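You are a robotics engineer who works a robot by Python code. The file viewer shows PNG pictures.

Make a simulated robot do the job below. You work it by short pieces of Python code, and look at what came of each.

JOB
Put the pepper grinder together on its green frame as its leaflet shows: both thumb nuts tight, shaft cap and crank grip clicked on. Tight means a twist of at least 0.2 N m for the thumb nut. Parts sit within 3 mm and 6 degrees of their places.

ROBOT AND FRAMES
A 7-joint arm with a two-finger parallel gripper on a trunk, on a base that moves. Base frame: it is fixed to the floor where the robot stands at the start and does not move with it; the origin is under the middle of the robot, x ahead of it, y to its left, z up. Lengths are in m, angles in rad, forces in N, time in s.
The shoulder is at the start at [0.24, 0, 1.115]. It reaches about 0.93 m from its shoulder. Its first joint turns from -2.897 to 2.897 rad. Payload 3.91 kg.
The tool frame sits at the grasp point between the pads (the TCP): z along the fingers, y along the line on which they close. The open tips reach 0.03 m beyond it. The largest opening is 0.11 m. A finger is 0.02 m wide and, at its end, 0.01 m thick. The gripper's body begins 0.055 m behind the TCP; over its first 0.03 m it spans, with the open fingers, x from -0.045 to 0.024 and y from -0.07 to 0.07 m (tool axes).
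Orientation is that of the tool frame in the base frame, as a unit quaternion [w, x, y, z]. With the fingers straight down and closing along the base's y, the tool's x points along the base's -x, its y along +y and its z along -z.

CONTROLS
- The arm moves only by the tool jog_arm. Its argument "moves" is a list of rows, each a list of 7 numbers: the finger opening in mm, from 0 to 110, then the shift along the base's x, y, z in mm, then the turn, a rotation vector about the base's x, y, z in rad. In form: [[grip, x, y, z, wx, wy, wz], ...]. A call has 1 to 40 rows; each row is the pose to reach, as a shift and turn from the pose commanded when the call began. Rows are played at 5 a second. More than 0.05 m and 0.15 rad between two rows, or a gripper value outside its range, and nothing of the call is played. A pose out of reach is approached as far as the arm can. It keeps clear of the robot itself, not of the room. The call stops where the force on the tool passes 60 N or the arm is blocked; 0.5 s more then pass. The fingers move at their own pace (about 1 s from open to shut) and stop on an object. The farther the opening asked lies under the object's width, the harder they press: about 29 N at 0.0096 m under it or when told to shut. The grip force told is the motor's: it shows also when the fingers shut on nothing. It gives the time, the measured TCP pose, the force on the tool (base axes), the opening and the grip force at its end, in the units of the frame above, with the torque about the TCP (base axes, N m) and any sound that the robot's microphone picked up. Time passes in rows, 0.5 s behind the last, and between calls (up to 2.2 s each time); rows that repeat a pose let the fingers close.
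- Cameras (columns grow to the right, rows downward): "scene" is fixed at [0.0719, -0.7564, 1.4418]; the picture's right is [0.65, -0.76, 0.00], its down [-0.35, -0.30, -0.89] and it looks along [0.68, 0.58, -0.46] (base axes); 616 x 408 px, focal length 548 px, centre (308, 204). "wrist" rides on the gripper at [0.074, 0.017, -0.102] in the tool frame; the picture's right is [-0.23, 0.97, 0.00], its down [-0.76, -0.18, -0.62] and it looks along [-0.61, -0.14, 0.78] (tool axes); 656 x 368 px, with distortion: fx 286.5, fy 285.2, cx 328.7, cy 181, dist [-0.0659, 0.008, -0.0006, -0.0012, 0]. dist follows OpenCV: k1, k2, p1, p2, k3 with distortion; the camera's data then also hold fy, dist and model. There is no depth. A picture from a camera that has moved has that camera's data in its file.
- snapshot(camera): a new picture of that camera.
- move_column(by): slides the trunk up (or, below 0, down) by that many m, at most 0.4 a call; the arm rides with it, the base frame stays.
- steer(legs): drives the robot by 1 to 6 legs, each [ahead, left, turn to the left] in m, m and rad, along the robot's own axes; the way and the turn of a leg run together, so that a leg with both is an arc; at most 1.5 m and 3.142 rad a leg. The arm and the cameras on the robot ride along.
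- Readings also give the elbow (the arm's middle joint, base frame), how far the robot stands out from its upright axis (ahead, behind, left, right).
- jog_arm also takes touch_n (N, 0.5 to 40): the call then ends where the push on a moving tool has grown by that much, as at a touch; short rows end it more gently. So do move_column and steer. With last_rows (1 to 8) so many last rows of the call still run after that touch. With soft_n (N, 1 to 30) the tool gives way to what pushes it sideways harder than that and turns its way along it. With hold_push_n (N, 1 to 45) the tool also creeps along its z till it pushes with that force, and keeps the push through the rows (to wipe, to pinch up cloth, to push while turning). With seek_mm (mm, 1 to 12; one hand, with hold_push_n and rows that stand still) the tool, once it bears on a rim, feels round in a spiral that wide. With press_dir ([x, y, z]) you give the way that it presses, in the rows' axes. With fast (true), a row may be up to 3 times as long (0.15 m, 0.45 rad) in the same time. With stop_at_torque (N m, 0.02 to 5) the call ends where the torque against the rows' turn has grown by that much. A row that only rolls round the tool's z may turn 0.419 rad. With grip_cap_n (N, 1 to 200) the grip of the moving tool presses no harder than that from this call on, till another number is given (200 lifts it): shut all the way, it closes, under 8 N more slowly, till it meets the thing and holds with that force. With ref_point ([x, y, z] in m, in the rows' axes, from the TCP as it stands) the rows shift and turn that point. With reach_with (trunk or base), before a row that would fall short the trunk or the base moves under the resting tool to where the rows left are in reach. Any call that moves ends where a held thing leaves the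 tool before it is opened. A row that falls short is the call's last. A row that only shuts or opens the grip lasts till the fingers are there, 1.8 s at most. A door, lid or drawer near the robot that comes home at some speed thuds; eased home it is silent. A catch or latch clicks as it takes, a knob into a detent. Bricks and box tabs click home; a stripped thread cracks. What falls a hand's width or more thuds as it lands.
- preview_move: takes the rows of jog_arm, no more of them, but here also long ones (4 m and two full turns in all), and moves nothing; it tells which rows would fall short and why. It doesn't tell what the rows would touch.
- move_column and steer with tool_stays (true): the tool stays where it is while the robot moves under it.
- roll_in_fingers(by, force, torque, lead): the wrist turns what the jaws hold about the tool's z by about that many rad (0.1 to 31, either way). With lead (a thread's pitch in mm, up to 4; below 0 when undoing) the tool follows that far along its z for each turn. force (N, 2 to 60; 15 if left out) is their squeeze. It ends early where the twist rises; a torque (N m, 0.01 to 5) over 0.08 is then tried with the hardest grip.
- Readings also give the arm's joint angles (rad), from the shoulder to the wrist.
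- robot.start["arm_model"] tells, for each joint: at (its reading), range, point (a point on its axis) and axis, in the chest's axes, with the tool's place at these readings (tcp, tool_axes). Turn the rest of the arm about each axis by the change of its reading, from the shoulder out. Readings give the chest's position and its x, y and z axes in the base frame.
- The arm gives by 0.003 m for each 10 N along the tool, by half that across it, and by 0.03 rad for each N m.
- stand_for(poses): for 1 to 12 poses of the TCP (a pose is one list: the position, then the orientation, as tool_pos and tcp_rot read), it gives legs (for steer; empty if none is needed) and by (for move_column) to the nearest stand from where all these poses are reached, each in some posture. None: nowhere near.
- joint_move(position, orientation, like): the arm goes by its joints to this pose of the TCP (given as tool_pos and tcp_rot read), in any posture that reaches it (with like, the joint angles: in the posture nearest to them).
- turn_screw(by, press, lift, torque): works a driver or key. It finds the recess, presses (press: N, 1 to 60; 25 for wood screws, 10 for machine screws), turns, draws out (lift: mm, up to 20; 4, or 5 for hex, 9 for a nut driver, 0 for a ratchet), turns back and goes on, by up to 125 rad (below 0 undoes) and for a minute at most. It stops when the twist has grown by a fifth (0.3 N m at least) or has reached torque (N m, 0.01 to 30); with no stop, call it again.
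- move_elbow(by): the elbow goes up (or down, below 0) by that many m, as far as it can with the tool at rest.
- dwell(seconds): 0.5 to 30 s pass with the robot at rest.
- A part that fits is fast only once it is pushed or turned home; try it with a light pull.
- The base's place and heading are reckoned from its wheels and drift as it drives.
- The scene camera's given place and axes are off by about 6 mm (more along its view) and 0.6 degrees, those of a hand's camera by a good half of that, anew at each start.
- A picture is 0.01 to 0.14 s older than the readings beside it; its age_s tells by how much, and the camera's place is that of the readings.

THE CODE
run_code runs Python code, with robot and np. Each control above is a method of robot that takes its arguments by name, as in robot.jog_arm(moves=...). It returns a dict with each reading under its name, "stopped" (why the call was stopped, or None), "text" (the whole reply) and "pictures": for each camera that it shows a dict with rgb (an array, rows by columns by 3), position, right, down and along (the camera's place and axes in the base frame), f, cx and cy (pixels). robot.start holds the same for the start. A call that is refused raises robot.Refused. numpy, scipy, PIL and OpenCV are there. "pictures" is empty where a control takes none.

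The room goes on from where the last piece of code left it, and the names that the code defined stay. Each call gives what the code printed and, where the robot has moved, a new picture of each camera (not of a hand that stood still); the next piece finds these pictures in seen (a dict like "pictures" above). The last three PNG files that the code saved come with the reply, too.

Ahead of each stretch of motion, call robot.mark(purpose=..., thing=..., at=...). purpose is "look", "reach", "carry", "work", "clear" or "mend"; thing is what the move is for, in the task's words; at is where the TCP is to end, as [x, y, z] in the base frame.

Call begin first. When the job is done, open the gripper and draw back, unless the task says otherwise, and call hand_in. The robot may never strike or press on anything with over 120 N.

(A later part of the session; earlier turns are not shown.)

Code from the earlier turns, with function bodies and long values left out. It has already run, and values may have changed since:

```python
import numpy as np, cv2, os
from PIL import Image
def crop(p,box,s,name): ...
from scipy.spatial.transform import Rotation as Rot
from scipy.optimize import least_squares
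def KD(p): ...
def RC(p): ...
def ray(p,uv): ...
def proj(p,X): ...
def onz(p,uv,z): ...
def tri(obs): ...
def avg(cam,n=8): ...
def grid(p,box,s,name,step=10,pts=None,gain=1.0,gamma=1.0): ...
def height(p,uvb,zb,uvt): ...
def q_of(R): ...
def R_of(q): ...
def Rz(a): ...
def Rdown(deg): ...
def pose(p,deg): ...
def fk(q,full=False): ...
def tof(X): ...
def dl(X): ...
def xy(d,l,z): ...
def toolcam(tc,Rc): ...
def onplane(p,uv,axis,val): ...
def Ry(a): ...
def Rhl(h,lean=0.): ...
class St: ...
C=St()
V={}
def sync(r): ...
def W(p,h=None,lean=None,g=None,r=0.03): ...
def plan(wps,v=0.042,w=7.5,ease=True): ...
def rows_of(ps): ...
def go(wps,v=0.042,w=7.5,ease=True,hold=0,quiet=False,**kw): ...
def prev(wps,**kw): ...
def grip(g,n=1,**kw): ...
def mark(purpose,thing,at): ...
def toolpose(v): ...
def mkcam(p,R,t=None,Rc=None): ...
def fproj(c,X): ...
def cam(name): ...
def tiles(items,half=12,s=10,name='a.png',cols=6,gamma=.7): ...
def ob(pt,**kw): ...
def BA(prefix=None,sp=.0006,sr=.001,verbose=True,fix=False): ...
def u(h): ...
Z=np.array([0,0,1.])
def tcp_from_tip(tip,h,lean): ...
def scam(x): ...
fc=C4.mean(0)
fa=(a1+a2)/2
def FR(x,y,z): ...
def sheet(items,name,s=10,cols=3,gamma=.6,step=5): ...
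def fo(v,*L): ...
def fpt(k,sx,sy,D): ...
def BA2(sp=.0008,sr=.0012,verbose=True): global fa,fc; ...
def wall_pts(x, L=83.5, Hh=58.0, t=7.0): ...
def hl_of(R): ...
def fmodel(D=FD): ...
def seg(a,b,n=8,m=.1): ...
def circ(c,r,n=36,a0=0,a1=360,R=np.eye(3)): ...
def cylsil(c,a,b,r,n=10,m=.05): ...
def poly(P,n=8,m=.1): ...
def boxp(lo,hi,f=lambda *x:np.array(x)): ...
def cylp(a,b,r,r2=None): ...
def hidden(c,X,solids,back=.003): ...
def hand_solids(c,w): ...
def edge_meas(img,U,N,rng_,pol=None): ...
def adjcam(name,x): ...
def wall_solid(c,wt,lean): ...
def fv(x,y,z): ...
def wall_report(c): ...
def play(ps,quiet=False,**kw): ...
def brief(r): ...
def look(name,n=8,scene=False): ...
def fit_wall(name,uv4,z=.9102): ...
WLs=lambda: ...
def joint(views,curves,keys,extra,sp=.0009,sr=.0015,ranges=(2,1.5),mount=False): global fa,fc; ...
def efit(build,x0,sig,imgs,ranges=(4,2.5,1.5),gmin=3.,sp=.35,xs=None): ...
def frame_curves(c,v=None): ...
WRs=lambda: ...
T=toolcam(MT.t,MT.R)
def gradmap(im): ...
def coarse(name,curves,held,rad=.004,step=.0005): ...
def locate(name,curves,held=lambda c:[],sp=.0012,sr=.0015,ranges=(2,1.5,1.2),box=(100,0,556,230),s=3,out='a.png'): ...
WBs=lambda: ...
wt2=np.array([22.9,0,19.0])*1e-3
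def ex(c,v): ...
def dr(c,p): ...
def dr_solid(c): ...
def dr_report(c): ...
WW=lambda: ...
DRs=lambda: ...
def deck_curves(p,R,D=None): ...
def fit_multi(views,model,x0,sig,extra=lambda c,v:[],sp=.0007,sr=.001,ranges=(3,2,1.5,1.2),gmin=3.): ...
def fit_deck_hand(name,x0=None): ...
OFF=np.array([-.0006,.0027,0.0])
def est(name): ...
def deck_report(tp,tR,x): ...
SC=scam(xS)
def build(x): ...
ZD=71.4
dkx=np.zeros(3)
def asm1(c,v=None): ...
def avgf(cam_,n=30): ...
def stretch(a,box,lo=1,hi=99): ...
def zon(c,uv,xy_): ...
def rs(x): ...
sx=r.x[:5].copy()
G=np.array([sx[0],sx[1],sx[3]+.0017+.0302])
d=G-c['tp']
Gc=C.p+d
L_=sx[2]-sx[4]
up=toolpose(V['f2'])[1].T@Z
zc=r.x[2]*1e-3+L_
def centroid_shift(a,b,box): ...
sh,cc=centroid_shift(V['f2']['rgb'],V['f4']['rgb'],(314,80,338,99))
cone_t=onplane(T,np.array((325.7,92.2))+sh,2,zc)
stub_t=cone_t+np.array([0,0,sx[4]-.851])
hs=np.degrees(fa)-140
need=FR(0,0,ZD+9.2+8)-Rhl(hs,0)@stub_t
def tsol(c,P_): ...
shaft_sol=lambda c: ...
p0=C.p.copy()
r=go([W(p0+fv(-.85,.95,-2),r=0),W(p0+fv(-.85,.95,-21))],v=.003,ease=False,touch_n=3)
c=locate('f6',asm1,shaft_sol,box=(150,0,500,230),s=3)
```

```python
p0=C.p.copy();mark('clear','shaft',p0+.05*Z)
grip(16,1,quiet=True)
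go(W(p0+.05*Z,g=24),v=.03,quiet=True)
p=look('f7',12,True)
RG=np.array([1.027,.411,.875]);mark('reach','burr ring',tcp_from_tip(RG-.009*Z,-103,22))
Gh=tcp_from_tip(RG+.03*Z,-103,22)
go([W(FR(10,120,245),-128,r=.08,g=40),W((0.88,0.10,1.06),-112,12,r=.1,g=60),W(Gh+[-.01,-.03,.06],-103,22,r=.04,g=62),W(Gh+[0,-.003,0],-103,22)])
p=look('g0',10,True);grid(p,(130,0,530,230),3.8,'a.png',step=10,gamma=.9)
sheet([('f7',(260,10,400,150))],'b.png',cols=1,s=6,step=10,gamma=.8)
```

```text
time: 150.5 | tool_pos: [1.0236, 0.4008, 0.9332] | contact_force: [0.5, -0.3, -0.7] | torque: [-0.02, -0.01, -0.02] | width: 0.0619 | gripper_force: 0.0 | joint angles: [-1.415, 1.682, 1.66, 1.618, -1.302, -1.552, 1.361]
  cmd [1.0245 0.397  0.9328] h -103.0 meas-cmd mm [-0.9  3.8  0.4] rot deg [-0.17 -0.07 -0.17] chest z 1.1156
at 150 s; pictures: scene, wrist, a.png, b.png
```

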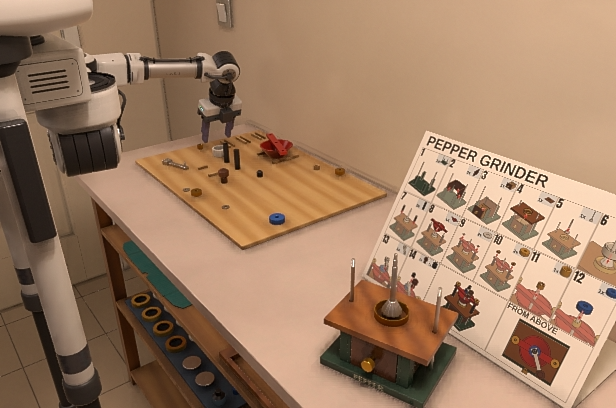

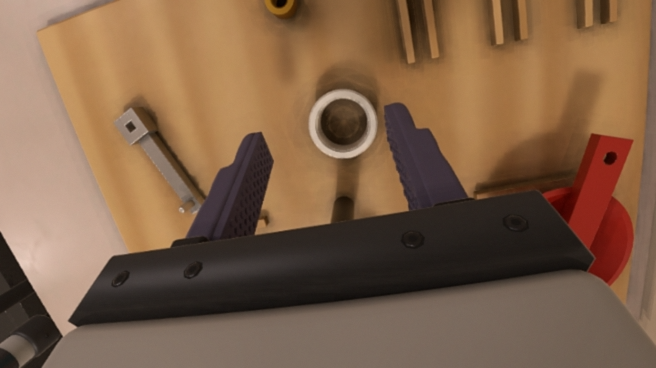

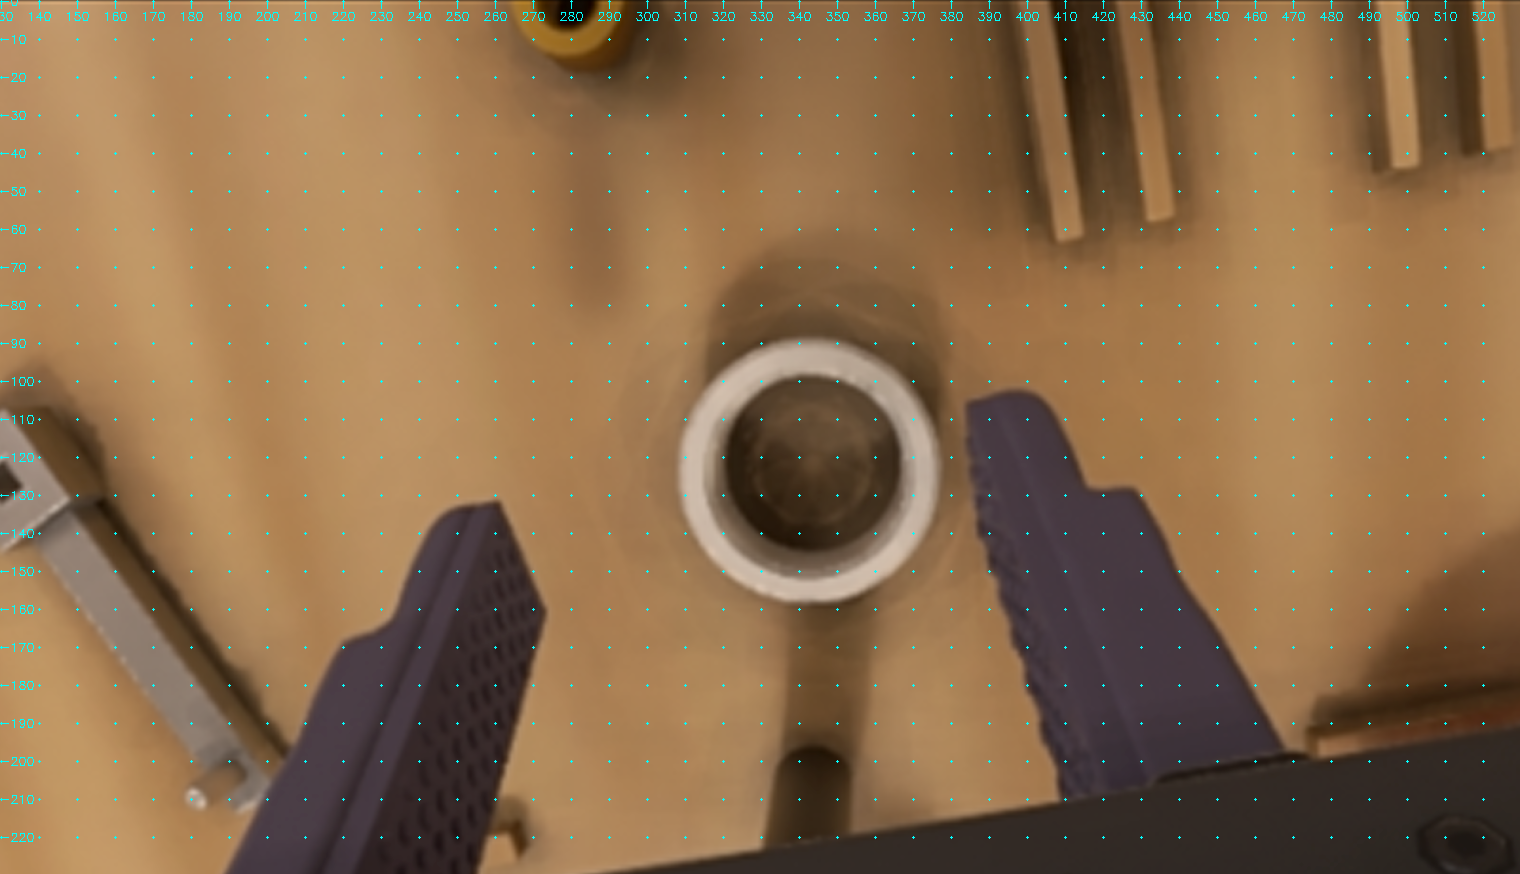

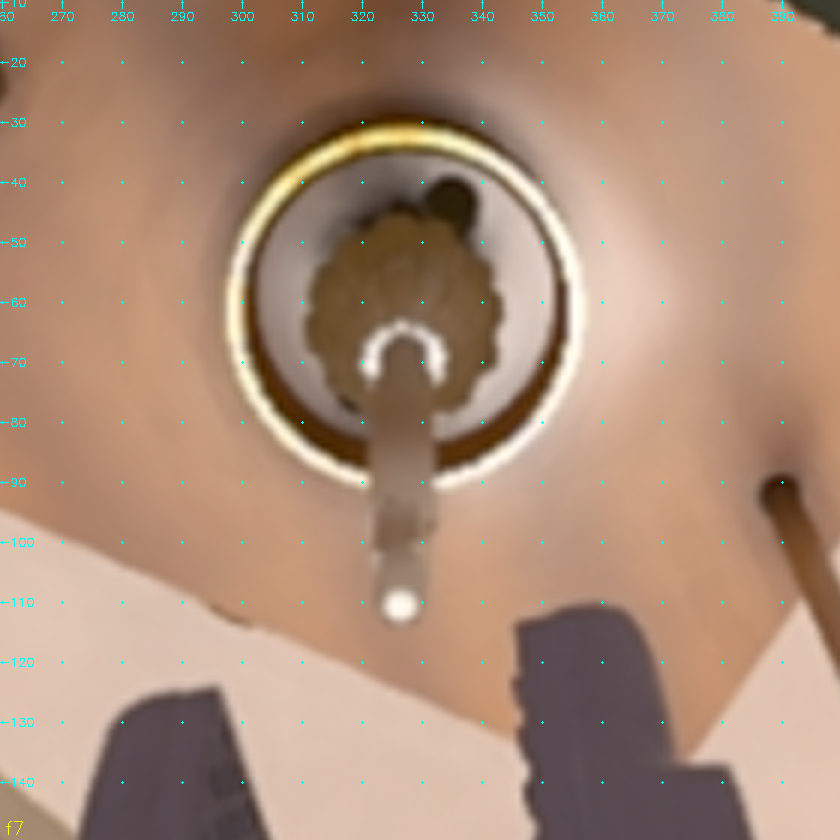

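```python
def ell_center(name,uv,r_px,z):  # rough
    return onz(cam(name),uv,z)
X,e=tri([(cam('g0'),np.array((342.7,123.6))),(cam('c1'),np.array((213.5,196.5)))]);print(X,e)
def ring_model(x,c):
    t=x[:3];return [circ(t,x[3]*1e-3,48),circ(t,x[4]*1e-3,48)]
x,sd,oo=fit_multi(['g0','c1','c2'],ring_model,np.r_[X,21,17],[.002,.002,.003,1,1],extra=lambda c,v:[wall_solid(c,wt2,15.3)] if v=='c2' else [],ranges=(4,2.5,1.5,1.2));print(x,sd);rg=x.copy()
sheet([('g0',(300,80,385,165),oo[0]),('c1',(175,150,260,235),oo[1])],'a.png',cols=2,s=8,gamma=.9,step=10)
shaft_w=lambda:[cylp(FR(0,0,80),FR(0,0,102),.0165,.009),cylp(FR(0,0,80),FR(0,0,184),.0055)]
c=locate('f7',asm1,lambda c:shaft_w(),out=None)
def mdl(x,c):
    global ZD,dkx
    ZD=x[0];dkx=x[1:4];return asm1(c)
x,sd,oo=fit_multi(['e5','f5','f6','f7'],mdl,[71.4,0,0,0],[1.5,.5,.5,.005],extra=lambda c,v:[] if v=='e5' else shaft_w() if v=='f7' else shaft_sol(c),ranges=(2,1.5,1.2));ZD=x[0];dkx=x[1:4];print(x,sd)
c=cam('f7');print('shaft top',tof(onz(c,(326.3,110.6),fc[2]+.1835)),tof(onz(SC,(395.5,254.5),fc[2]+.1835)))
grid(V['g0_s'],(360,240,430,330),8,'b.png',step=10,gamma=.8)
```

```text
[1.0339 0.411  0.8708] [array([-0.1, -0.1]), array([0.1, 0.1])]
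efit n [85, 91, 87] med [0.18, 0.17, 0.18]
g0 [-0.05 -0.34 -2.88] [-0.  0. -0.]
c1 [ 0.24 -0.13  1.42] [-0.01  0.03  0.  ]
c2 [-0.18  0.51  1.25] [ 0.    0.03 -0.01]
[ 1.0339  0.4107  0.8745 20.7615 17.0396] [0.0007 0.0004 0.0011 0.1215 0.1   ]
efit n [219] med [0.16]
f7 adj mm [ 0.69  0.28 -2.79] deg [-0.03  0.   -0.13] sd [0.15 0.17 0.15] tcp in frame [ -0.82   0.56 241.63] hl [-132.95    0.09    0.12] act-cmd [-0.3  3.2 -1.8]
efit n [272, 219, 219, 224] med [0.13, 0.17, 0.15, 0.13]
e5 [0.86 0.78 0.13] [ 0.03 -0.   -0.02]
f5 [1.57 0.18 0.09] [-0.01 -0.   -0.04]
f6 [ 1.26  0.09 -0.06] [-0.02 -0.08 -0.08]
f7 [ 1.07  0.95 -1.76] [ 0.03 -0.04 -0.04]
[72.6103  0.7039  0.8494  0.0046] [0.1134 0.0467 0.0374 0.0006]
shaft top [  0.426    0.8937 183.5   ] [ -6.1769  -1.9752 183.5   ]
at 150 s; pictures: a.png, b.png
```

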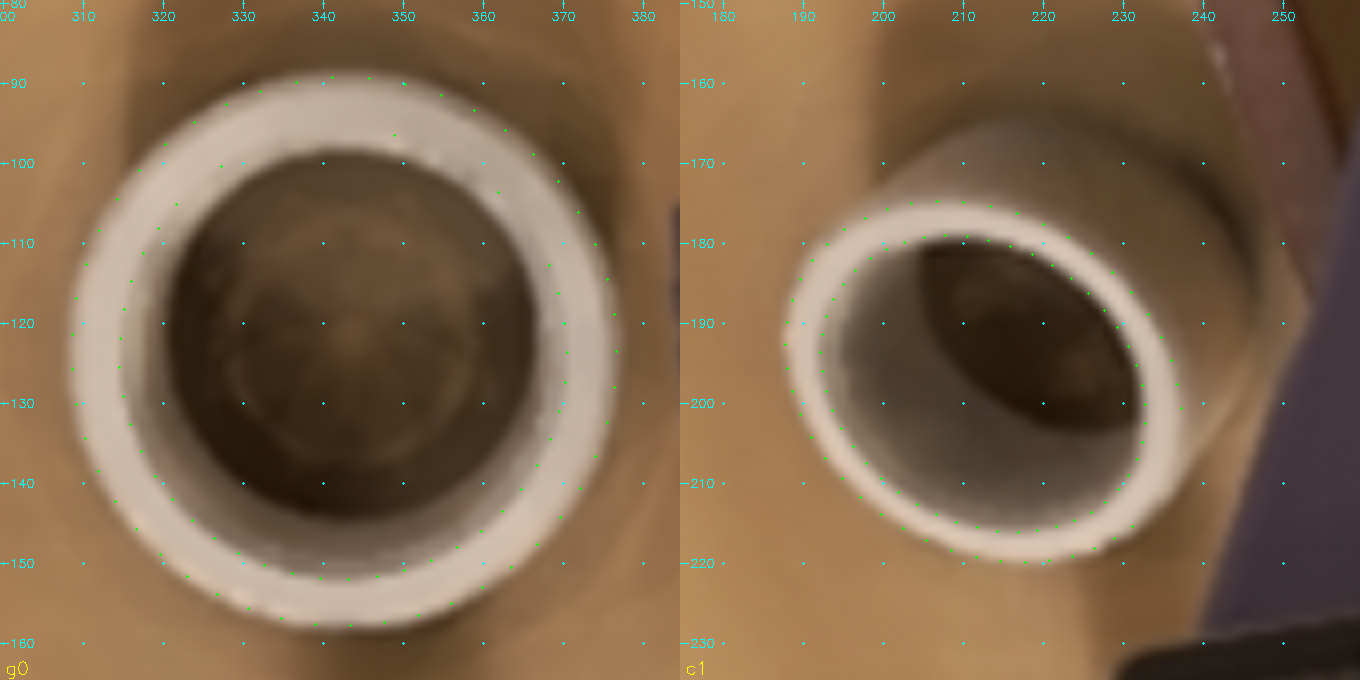

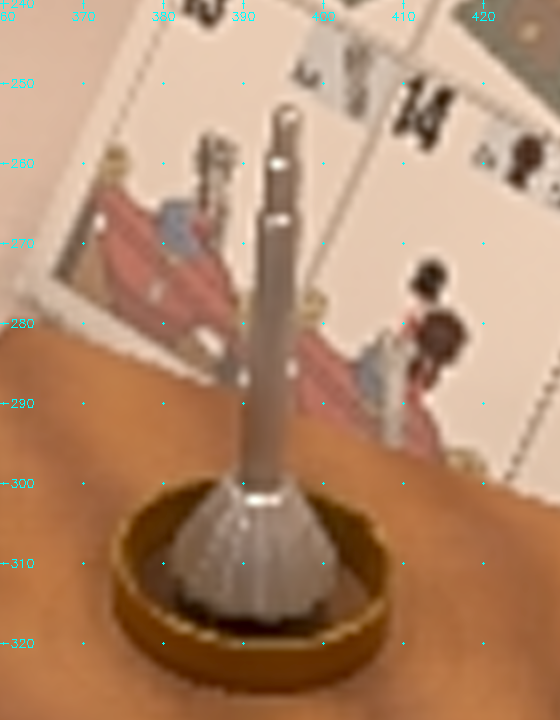

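```python
V['g0']['adj']=np.zeros(6);c=cam('g0')
rt=onz(c,(342.6,123.7),.8738);print(rt)
G=tcp_from_tip(rt-.0078*Z,-103,22);d=G-c['tp'];print(d);Gc=C.p+d
mark('reach','burr ring',Gc)
go([W(Gc+.018*Z,r=.006,g=56),W(Gc)],v=.015,quiet=True)
grip(0,2)
p=look('g1',8)
hr=np.degrees(fa)-180
mark('carry','burr ring',tcp_from_tip(FR(0,0,88),hr,22))
Hh=tcp_from_tip(FR(dkx[0],dkx[1],215),hr,22)-OFF
go([W(Gc+.05*Z,r=.02),W(Gc+.13*Z+[-.03,-.04,0],r=.05),W((0.80,-0.05,1.11),-130,r=.1),W(Hh+[0.005,.03,.01],hr,r=.03),W(Hh)])
p=look('g2',10,True)
def fit_ring_hand(name,x0,xs=None):
    c=dict(T);c['tp']=np.zeros(3);c['tR']=np.eye(3)
    def build(x):
        R=Ry(-x[3]);return [(c,[circ(x[:3],x[4],48,R=R),circ(x[:3],x[5],48,R=R)],hand_solids(c,V[name]['width']))]
    x,sd,o=efit(build,x0,[.0015,.0005,.0007,.005,.0003,.0003],[V[name]['rgb']],(4,2.5,1.5,1.2),xs=xs);print(name,(x[:3]*1e3).round(2),np.degrees(x[3]).round(2),x[4:]*1e3);return x,o[0]
x0=np.r_[np.array([0,0,.03])+Ry(-np.radians(22))@np.array([0,0,-.0078]),np.radians(22),.021,.017]
xr1,o=fit_ring_hand('g1',x0);xr,o=fit_ring_hand('g2',x0,xr1)
def ring_sol(c):
    R=Ry(-xr[3]);return [tsol(c,xr[:3]+cylp([0,0,-.001],[0,0,.025],.0225)@R.T)]
c=locate('g2',asm1,lambda c:shaft_w()+ring_sol(c),box=(150,0,550,230),s=3.6)
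print('ring top in frame',tof(tsol(c,xr[:3])))
```

```text
[1.0341 0.4111 0.8738]
[ 0.0087 -0.0009 -0.0391]
time: 152.9 | tool_pos: [1.033, 0.3989, 0.8938] | contact_force: [-0.8, 0.5, 3.1] | mean force: [-0.06, 0.05, 1.17] | torque: [0.02, 0.06, 0.03] | width: 0.0421 | gripper_force: 28.8 | joint angles: [-1.379, 1.618, 1.714, 1.576, -1.239, -1.506, 1.346]
  cmd [1.0331 0.3961 0.8937] h -103.0 meas-cmd mm [-0.1  2.8  0.1] rot deg [0.   0.04 0.02] chest z 1.121
time: 158.6 | tool_pos: [0.6342, -0.4241, 1.0931] | contact_force: [0.2, 0.8, -0.7] | torque: [-0.03, -0.02, 0.0] | width: 0.0421 | gripper_force: 28.8 | joint angles: [0.463, 1.972, 1.578, 1.477, -1.672, -1.848, 0.902]
  cmd [ 0.6344 -0.4262  1.0945] h -172.88 meas-cmd mm [-0.2  2.1 -1.4] rot deg [-0.17  0.05 -0.26] chest z 1.1172
efit n [81] med [0.41]
g1 [ 3.03 -0.72 22.78] 22.0 [20.9731 16.7415]
efit n [79] med [0.19]
g2 [ 3.25  0.03 22.45] 21.94 [21.2229 17.2155]
efit n [122] med [0.17]
g2 adj mm [ 0.79 -0.72  1.02] deg [ 0.07 -0.12 -0.18] sd [0.17 0.21 0.21] tcp in frame [-10.96   1.22 240.92] hl [-173.28   22.18   -0.01] act-cmd [-1.1  3.  -1.9]
ring top in frame [  0.5202   1.107  221.3619]
at 159 s; pictures: scene, wrist, a.png
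```

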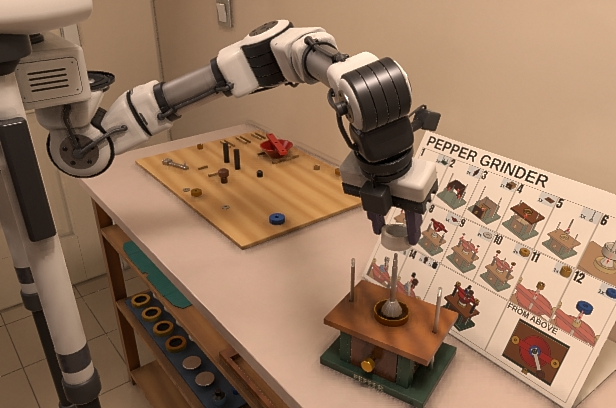

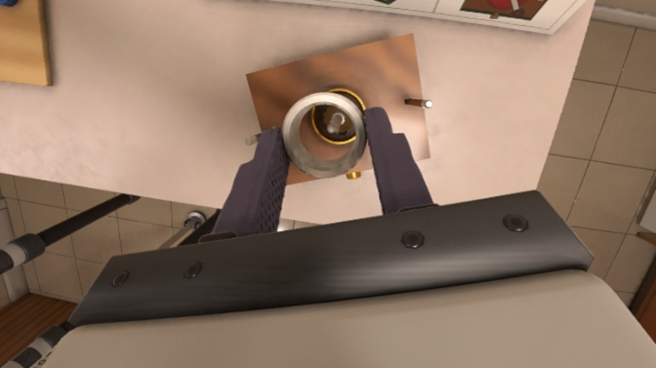

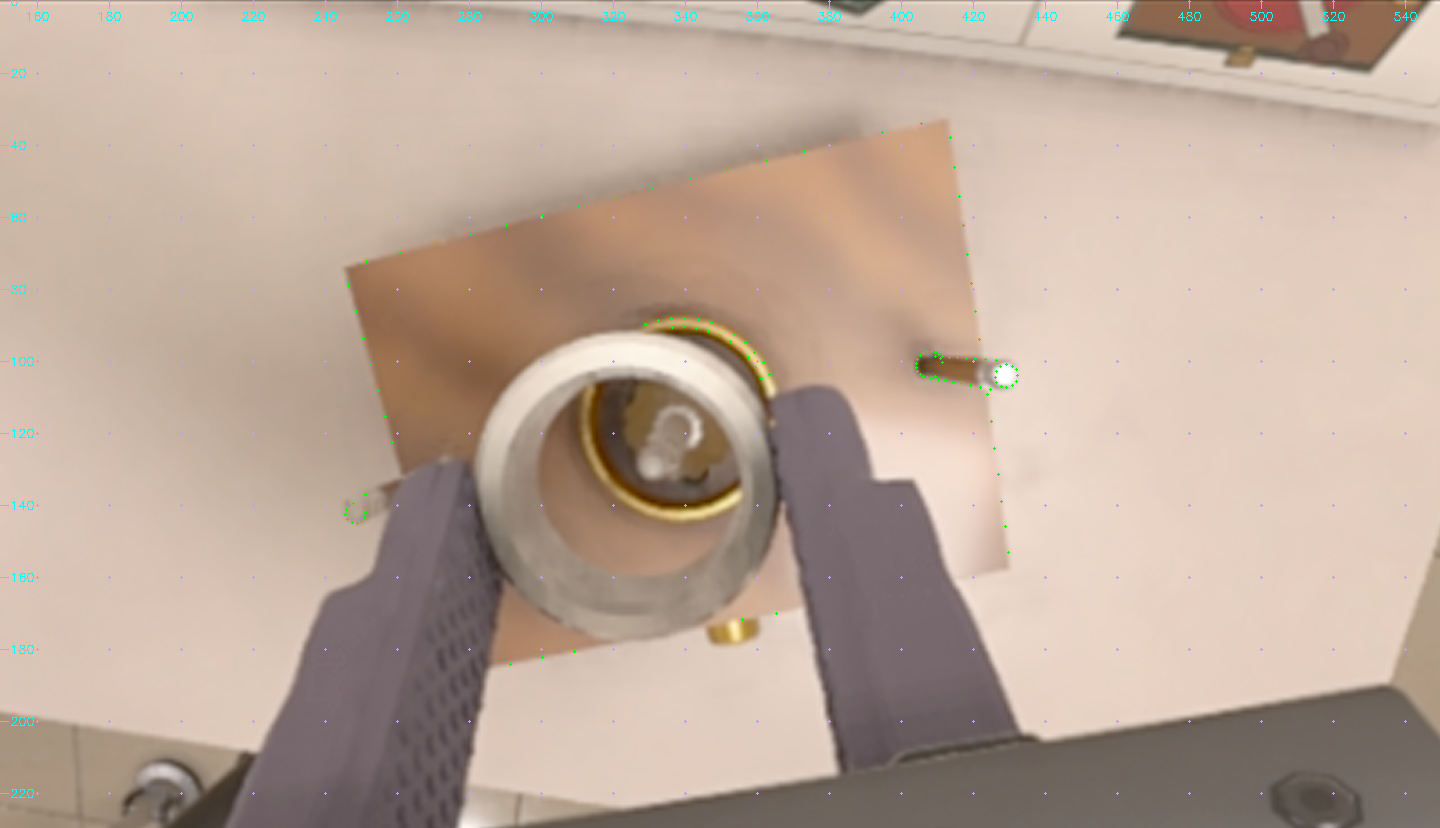

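```python
p0=C.p.copy()
go(W(p0+fv(0,-.2,-100)),v=.022,quiet=True);p=look('g3',8)
c=locate('g3',asm1,lambda c:shaft_w()+ring_sol(c),out=None);m=tof(tsol(c,xr[:3]));print('ring top',m)
d=dkx[:2]-m[:2];assert np.linalg.norm(d)<2.5
p0=C.p.copy();r=go([W(p0+fv(d[0],d[1],-4),r=0),W(p0+fv(d[0],d[1],-(m[2]-91)))],v=.005,ease=False,touch_n=3)
p=look('g4',8,True);xr4,o=fit_ring_hand('g4',x0,xr)
c=locate('g4',asm1,lambda c:shaft_w()+ring_sol(c),box=(150,0,550,230),s=3.6);print('ring top',tof(tsol(c,xr4[:3])))
grid(V['g4_s'],(340,240,450,340),8,'b.png',step=10,gamma=.8)
```

```text
efit n [139] med [0.31]
g3 adj mm [-0.14  0.04  0.69] deg [ 0.11 -0.26 -0.04] sd [0.04 0.07 0.08] tcp in frame [-10.64   0.91 141.19] hl [-173.11   22.32   -0.03] act-cmd [-0.7  2.9 -1.6]
ring top [  0.8873   0.8405 121.6627]
time: 162.4 | tool_pos: [0.6333, -0.4243, 0.9686] | contact_force: [-0.1, -0.7, 0.5] | torque: [0.0, 0.01, -0.04] | width: 0.0421 | gripper_force: 28.7 | joint angles: [0.463, 1.819, 1.714, 1.574, -1.545, -1.702, 0.796] | stopped in row 7: the force on the tool changed by as much as was asked; the commanded pose now lies on the row's line, as far along as the tool got
  cmd [ 0.6342 -0.4265  0.9695] h -172.88 meas-cmd mm [-0.9  2.2 -0.9] rot deg [-0.05 -0.06 -0.24] chest z 1.1166
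efit n [75] med [0.14]
g4 [ 3.28  0.07 22.4 ] 21.95 [21.3191 17.1789]
efit n [153] med [0.29]
g4 adj mm [ 1.1  -1.08 -0.19] deg [-0.04 -0.2  -0.07] sd [0.03 0.06 0.07] tcp in frame [-11.44   1.29 116.56] hl [-173.27   22.19    0.04] act-cmd [-1.4  3.2 -1.3]
ring top [ 0.0611  1.1202 97.0567]
at 162 s; pictures: scene, wrist, a.png, b.png
```

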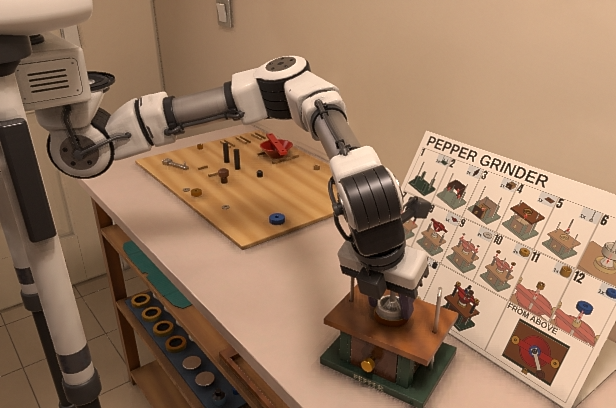

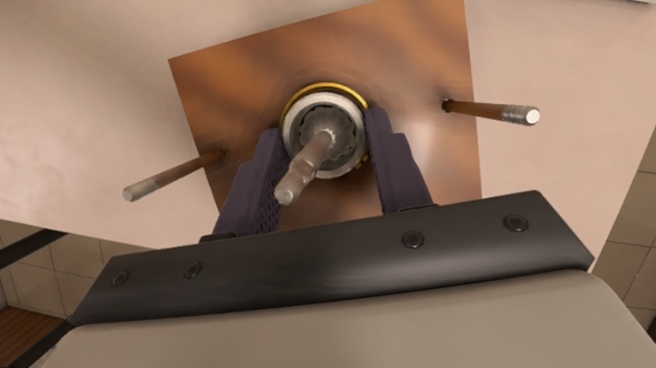

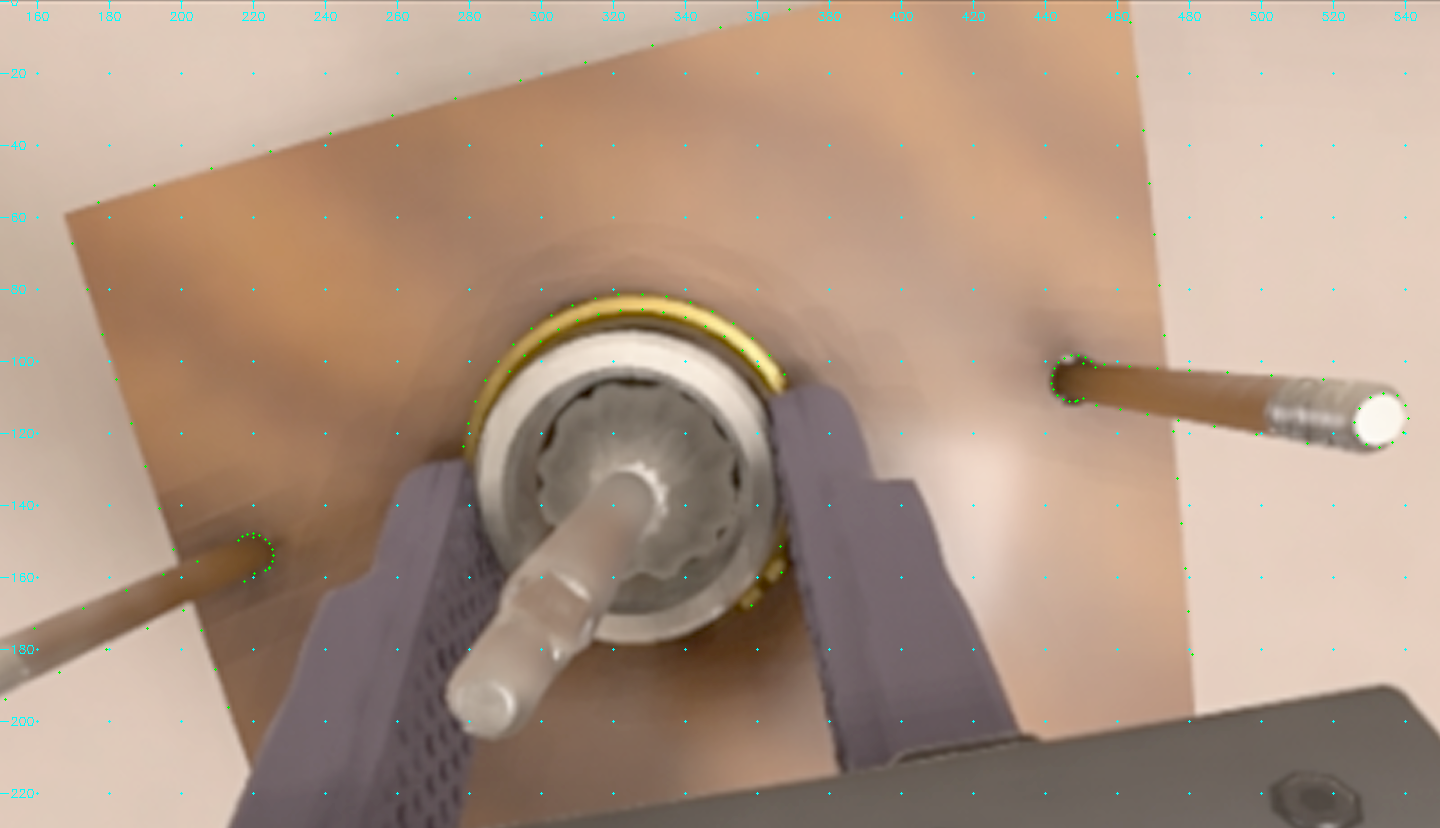

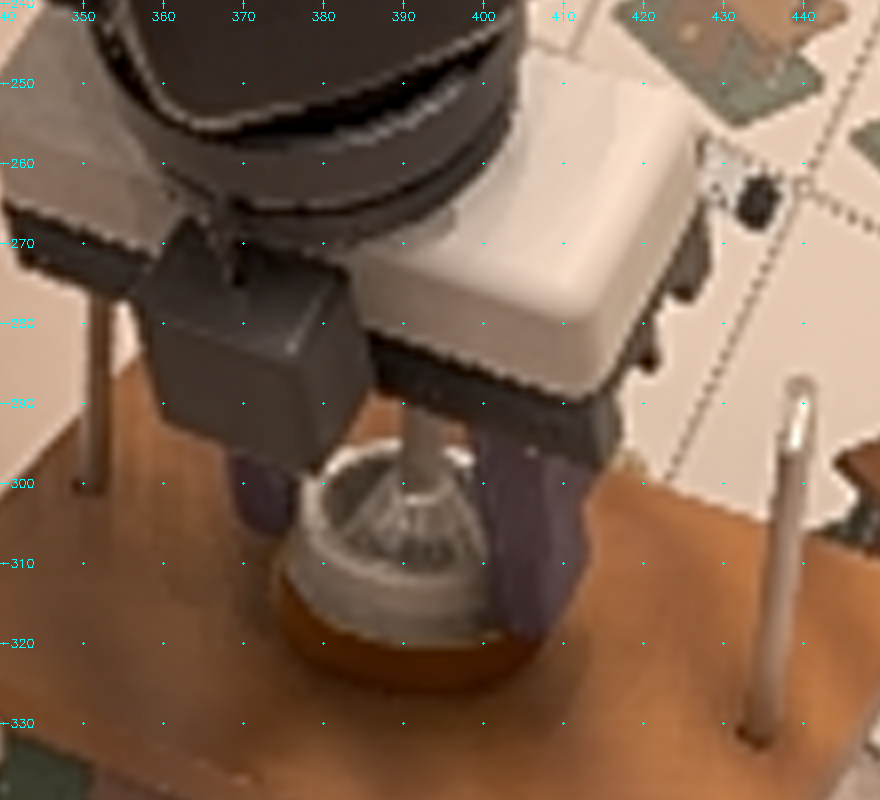

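```python
p0=C.p.copy();go(W(p0+fv(.5,-.2,-.6)),ease=False,quiet=True)
mark('clear','burr ring',p0+.125*Z)
grip(51,1,quiet=True)
go([W(p0+fv(0,0,30),r=.01),W(p0+fv(-4,0,128))],v=.035,quiet=True)
p=look('g5',8,True)
SP1=tri([(cam('a0'),np.array((290.3,183))),(SC,np.array((224.8,142.8)))])[0];SP2=tri([(cam('a0'),np.array((248,191))),(SC,np.array((236,149)))])[0];print(SP1,SP2)
G=np.array([SP2[0],SP2[1],.908+.01]);mark('reach','spacer',G)
go([W(FR(0,130,245),-155,15,r=.08,g=40),W((0.87,0.05,1.05),-120,5,r=.1,g=30),W(G+[-.01,-.035,.075],-103,0,g=30)],quiet=True)
p=look('h0',8)
go(W(G+[0,-.003,.036],-103,0,g=28));p=look('h1',8,True)
sheet([('h0',(260,0,400,150)),('h1',(260,0,400,150))],'a.png',cols=2,s=5.5,step=10,gamma=.6)
ring_w=lambda:[cylp(FR(dkx[0],dkx[1],73),FR(dkx[0],dkx[1],97),.0225)]
c=locate('g5',asm1,lambda c:shaft_w()+ring_w(),box=(220,20,460,200),s=4,out='b.png')
```

```text
[1.0073 0.3554 0.9063] [0.9953 0.297  0.9058]
time: 171.1 | tool_pos: [0.9963, 0.2972, 0.954] | contact_force: [-0.3, 0.0, -0.7] | torque: [-0.04, 0.03, 0.05] | width: 0.0288 | gripper_force: 0.1 | joint angles: [-1.414, 1.639, 1.522, 1.695, -1.644, -1.613, 1.292]
  cmd [0.9953 0.294  0.954 ] h -103.0 meas-cmd mm [ 1.   3.2 -0. ] rot deg [0.18 0.14 0.02] chest z 1.115
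efit n [199] med [0.13]
g5 adj mm [-0.18 -0.5   0.06] deg [ 0.04 -0.14 -0.05] sd [0.19 0.2  0.18] tcp in frame [-15.36   1.31 243.92] hl [-173.18   22.09   -0.  ] act-cmd [-1.3  3.3 -1.9]
at 171 s; pictures: scene, wrist, a.png, b.png
```

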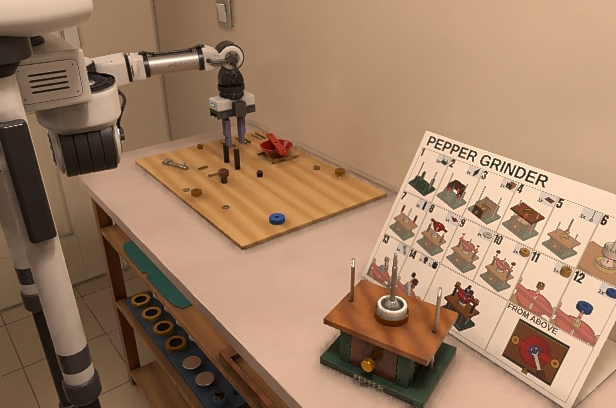

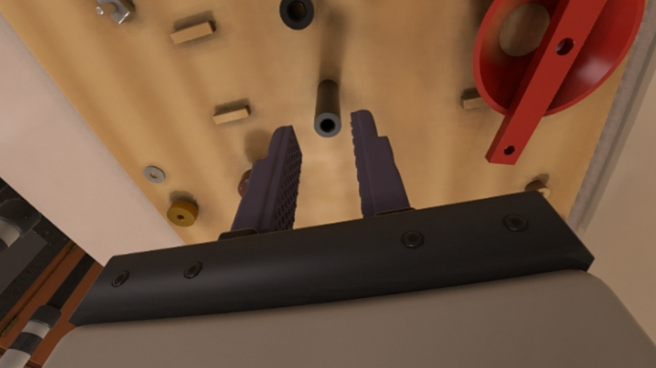

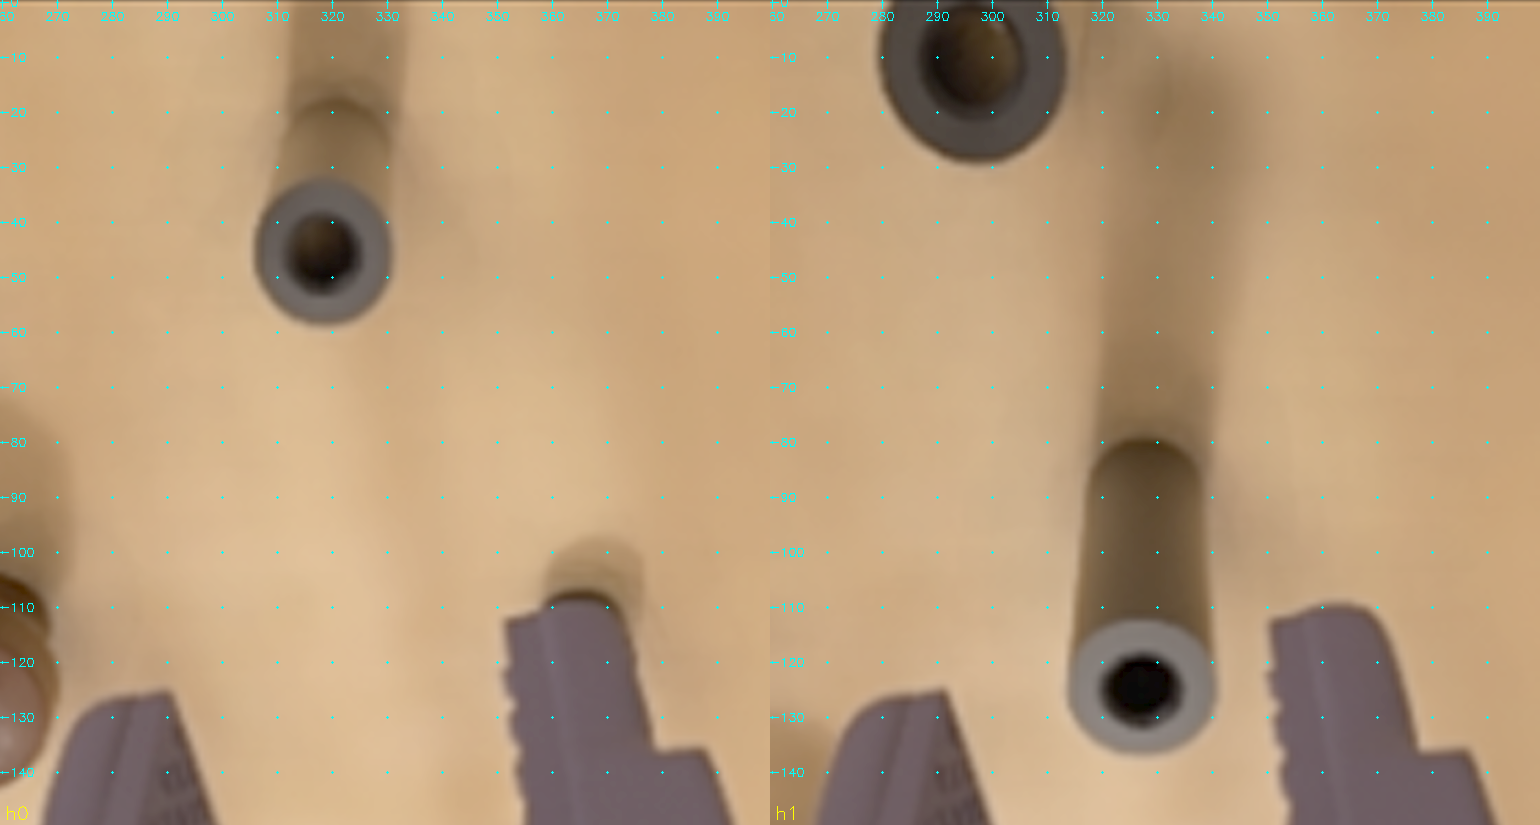

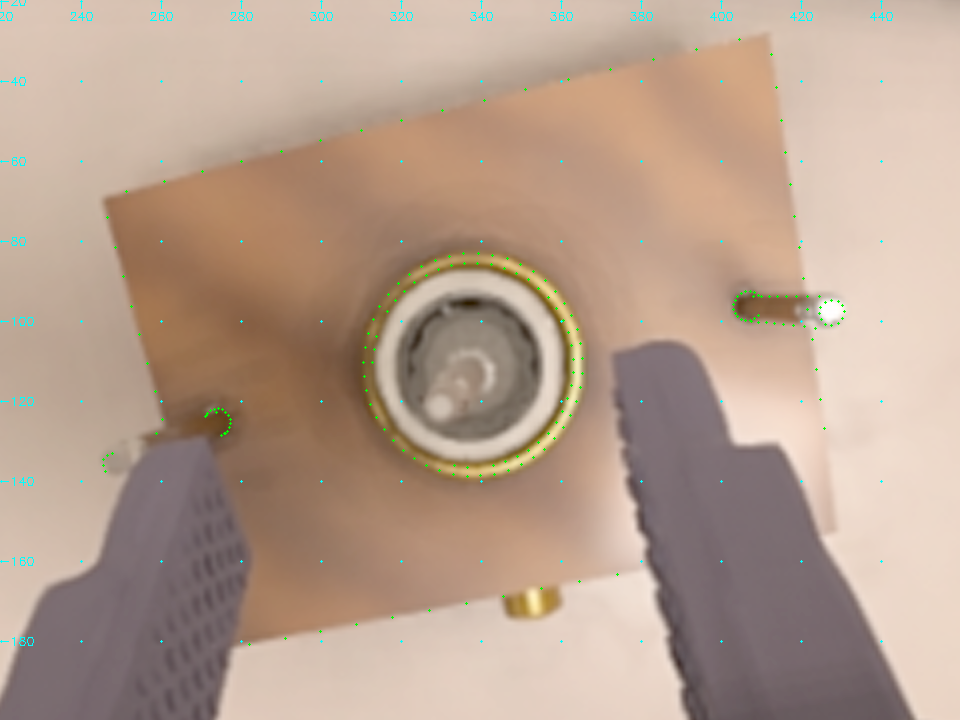

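```python
ZT=.851
def near_arc(c,ctr,r,n=14,half=75,R=np.eye(3)):
    v=R.T@(c['position']-ctr);a=np.degrees(np.arctan2(v[1],v[0]));return circ(ctr,r,n,a-half,a+half,R=R)
def tube(c,top,H,ro,ri,R=np.eye(3),sil=True):
    bot=top-R[:,2]*H
    cur=[circ(top,ro,40,R=R),near_arc(c,bot,ro,R=R)]
    if ri:cur.append(circ(top,ri,28,R=R))
    if sil:cur+=cylsil(c,top,bot,ro,10,.15)
    return cur
X,e=tri([(cam('h0'),np.array((318.4,45.4))),(cam('h1'),np.array((327.2,124.5)))]);print(X,e)
x,sd,oo=fit_multi(['h0','h1'],lambda x,c:tube(c,np.r_[x[:2],x[2]+x[3]],x[3],x[4],x[5]),[X[0],X[1],ZT,X[2]-ZT,.0075,.004],[.002,.002,.0005,.003,.001,.001]);print(x,sd);spc=x.copy()
SPH,SPR,SPI=x[3:]
c=cam('h1');top=np.r_[x[:2],x[2]+x[3]];G=top+(.0302-.020)*Z;d=G-c['tp'];print(d);Gc=C.p+d
assert np.linalg.norm(d[:2])<.005
mark('reach','spacer',Gc)
go([W(Gc+.024*Z,r=.005,g=24),W(Gc)],v=.015,quiet=True)
p=look('h2',8)
grip(0,2)
hp=np.degrees(fa)-180
mark('carry','spacer',FR(0,-68.3,140))
Hh=FR(0,-68.3,149.3+10)+(SPH+.0102)*Z-OFF
go([W(Gc+.075*Z,r=.02),W(Gc+.14*Z+[-.05,-.08,0],r=.05),W((0.80,-0.08,1.12),-130,r=.1),W(Hh+[0.003,.04,.035],hp,r=.03),W(Hh)])
p=look('h3',10,True)
TC=dict(T);TC['tp']=np.zeros(3);TC['tR']=np.eye(3);RB=np.diag([-1.,1,-1])
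def tubeR(x): return Rot.from_rotvec([x[3],x[4],0]).as_matrix()@RB
def fit_tube_hand(name,z,H,ro,ri,xs=None,sz=.0006,tilt=.01,sil=True,ranges=(4,2.5,1.5,1.2),gmin=3.):
    def build(x): return [(TC,tube(TC,x[:3],H,ro,ri,tubeR(x),sil),hand_solids(TC,V[name]['width']))]
    x,sd,o=efit(build,[0,0,z,0,0],[.0015,.0006,sz,tilt*.5,tilt],[V[name]['rgb']],ranges,xs=xs,gmin=gmin)
    b=x[:3]-tubeR(x)[:,2]*H;print(name,'top',(x[:3]*1e3).round(2),'bottom',(b*1e3).round(2),'tilt',np.degrees(x[3:]).round(2),'sd',(sd[:3]*1e3).round(2));return x,b,o[0]
xa,ba,o=fit_tube_hand('h2',.0102,SPH,SPR,SPI,sz=.0015,tilt=.002)
xh,bh,o=fit_tube_hand('h3',xa[2],SPH,SPR,SPI,sz=.0003)
tube_sol=lambda c,x,H,r:[tsol(c,cylp(x[:3]-[0,0,.001],x[:3]+[0,0,H+.001],r+.001))]
c=locate('h3',asm1,lambda c:shaft_w()+ring_w()+tube_sol(c,xh,SPH,SPR),box=(100,0,450,230),s=4)
print('bottom in frame',tof(tsol(c,bh)))
grid(V['h3'],(290,30,360,175),8,'b.png',step=10,gamma=.6,pts=o)
```

```text
[0.995  0.2953 0.9094] [array([-0.4,  0. ]), array([ 0.4, -0. ])]
efit n [101, 102] med [0.11, 0.1]
h0 [-0.31 -0.24 -0.01] [-0.02  0.01  0.  ]
h1 [ 0.39  0.36 -0.07] [ 0.01 -0.02  0.  ]
[0.9944 0.2944 0.851  0.056  0.0079 0.0043] [0.0005 0.0005 0.0005 0.0003 0.     0.    ]
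[-0.0004 -0.003  -0.0364]
time: 173.4 | tool_pos: [0.9939, 0.2931, 0.916] | contact_force: [-0.2, 0.2, 0.1] | mean force: [-0.18, -0.28, 0.01] | torque: [-0.01, -0.01, 0.01] | width: 0.0148 | gripper_force: 29.0 | joint angles: [-1.412, 1.585, 1.566, 1.709, -1.585, -1.576, 1.279]
  cmd [0.9949 0.2911 0.9176] h -103.0 meas-cmd mm [-1.   2.  -1.6] rot deg [0.18 0.14 0.02] chest z 1.115
time: 178.9 | tool_pos: [0.6513, -0.4916, 1.0764] | contact_force: [0.0, 0.4, -0.3] | torque: [-0.02, -0.03, -0.02] | width: 0.0148 | gripper_force: 28.7 | joint angles: [0.531, 1.868, 1.555, 1.1, -1.827, -1.712, 1.147]
  cmd [ 0.6534 -0.4936  1.0772] h -172.88 meas-cmd mm [-2.1  2.  -0.8] rot deg [-0.34 -0.02 -0.24] chest z 1.1151
efit n [102] med [0.1]
h2 top [0.94 0.22 9.89] bottom [ 0.81  0.23 65.87] tilt [-0.02 -0.13] sd [0.17 0.05 0.27]
efit n [72] med [0.15]
h3 top [ 0.75 -0.02 10.11] bottom [ 0.5  -0.16 66.09] tilt [ 0.15 -0.26] sd [0.17 0.09 0.26]
efit n [197] med [0.2]
h3 adj mm [ 0.91 -1.45  0.5 ] deg [-0.   -0.12  0.06] sd [0.17 0.15 0.15] tcp in frame [ -0.57 -67.82 225.18] hl [-173.      0.15    0.3 ] act-cmd [-1.2  3.1 -0.3]
bottom in frame [  0.0989 -67.998  159.097 ]
at 179 s; pictures: scene, wrist, a.png, b.png
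```

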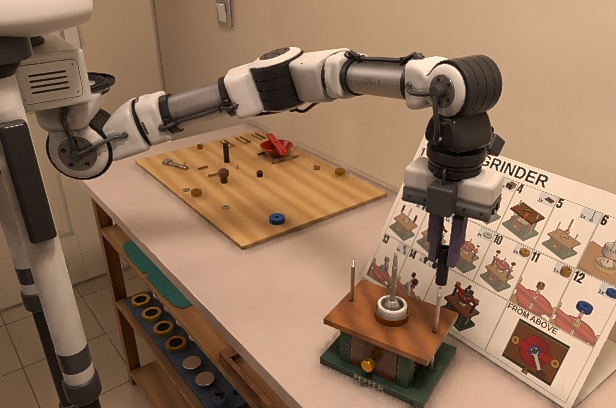

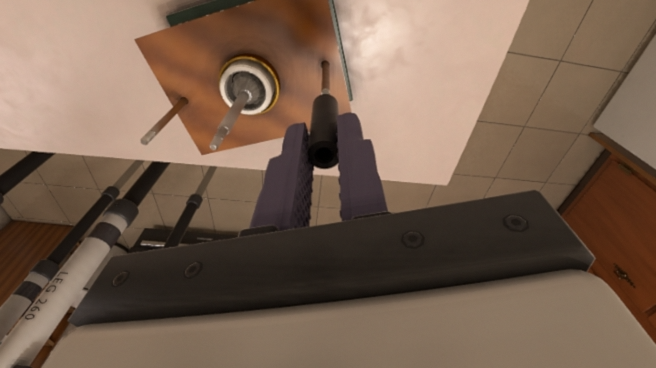

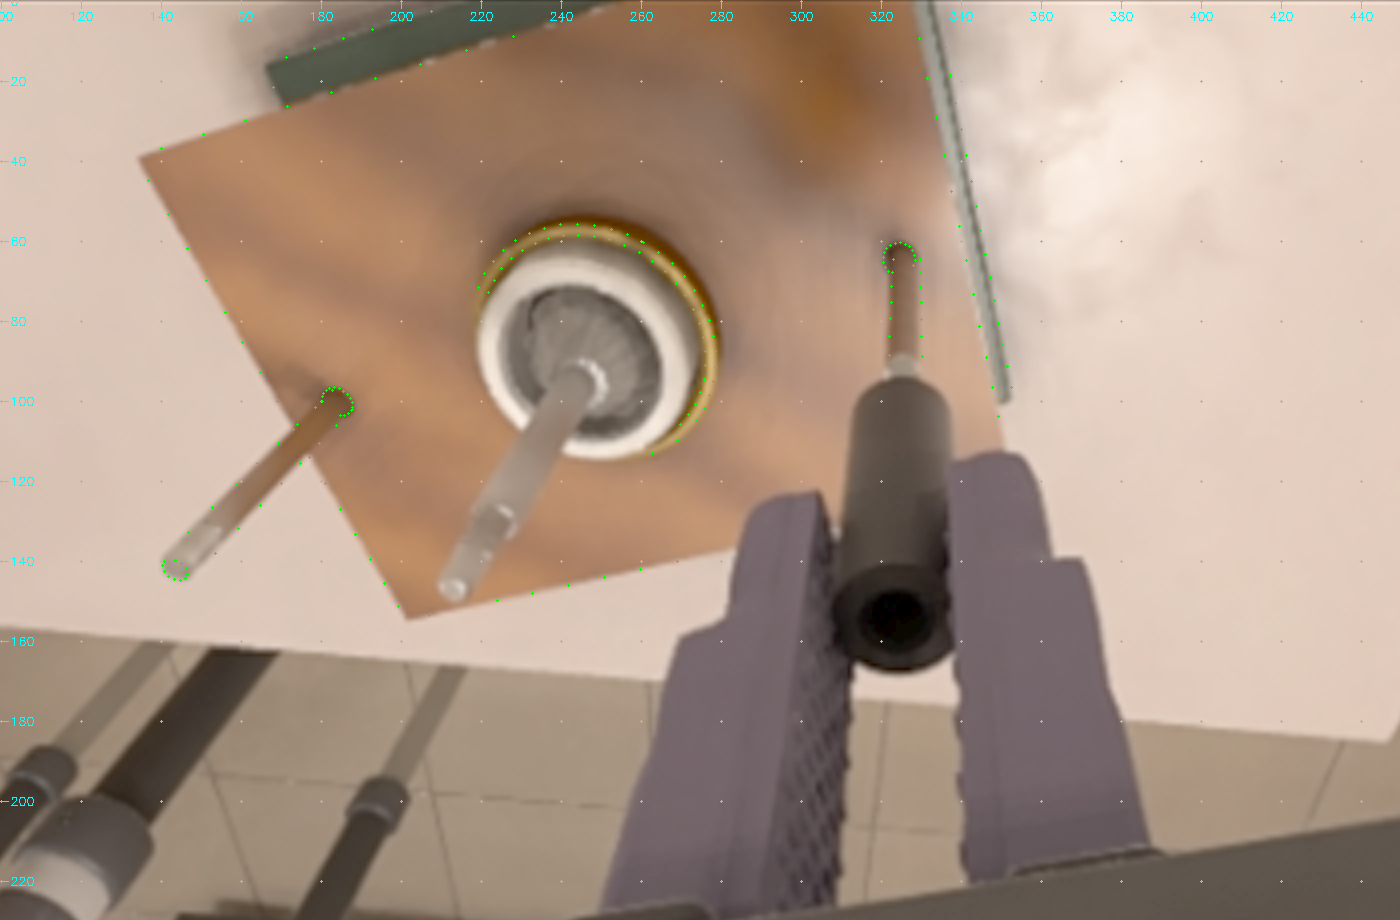

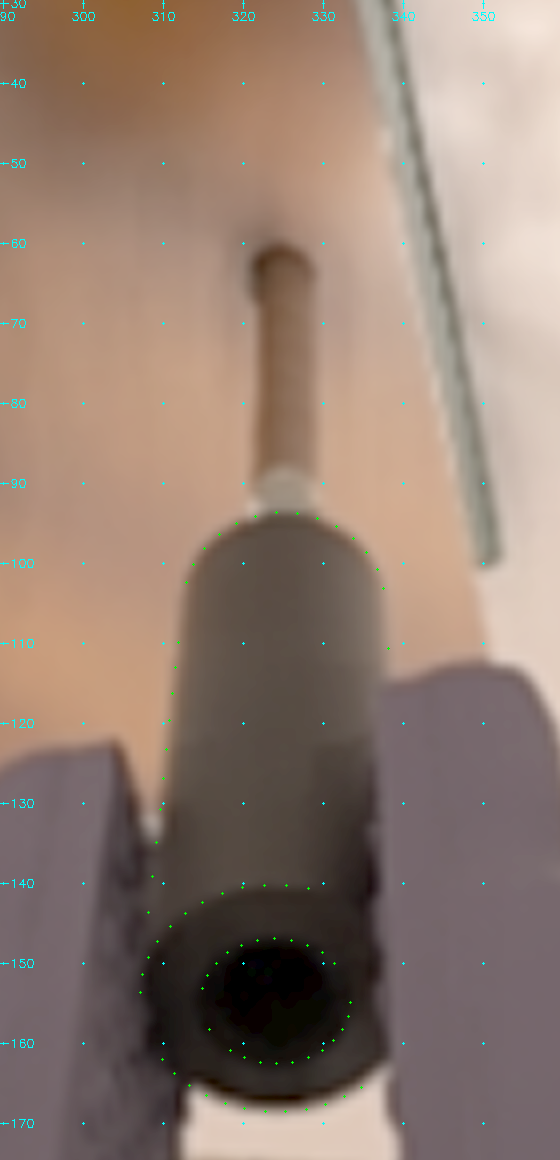

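```python
p0=C.p.copy()
r=go(W(p0+fv(0,0,-91)),v=.005,ease=False,touch_n=4)
p=look('h4',8,True)
c=locate('h4',asm1,lambda c:shaft_w()+ring_w()+tube_sol(c,xh,SPH,SPR),box=(0,0,450,230),s=3)
print('bottom in frame',tof(tsol(c,bh)))
```

```text
time: 180.7 | tool_pos: [0.6532, -0.4915, 1.054] | contact_force: [-0.3, 1.2, 0.0] | torque: [0.03, 0.03, 0.01] | width: 0.0148 | gripper_force: 29.4 | joint angles: [0.518, 1.829, 1.557, 1.129, -1.798, -1.688, 1.133] | stopped in row 7: the force on the tool changed by as much as was asked; the commanded pose now lies on the row's line, as far along as the tool got
  cmd [ 0.6534 -0.4936  1.0548] h -172.88 meas-cmd mm [-0.2  2.1 -0.8] rot deg [-0.34 -0.02 -0.24] chest z 1.1151
efit n [194] med [0.22]
h4 adj mm [ 1.09 -0.64 -0.34] deg [-0.01 -0.12  0.03] sd [0.15 0.13 0.14] tcp in frame [  0.23 -68.45 202.43] hl [-172.92    0.15    0.35] act-cmd [-0.4  2.6 -0.6]
bottom in frame [  0.896  -68.6944 136.3438]
at 181 s; pictures: scene, wrist, a.png
```

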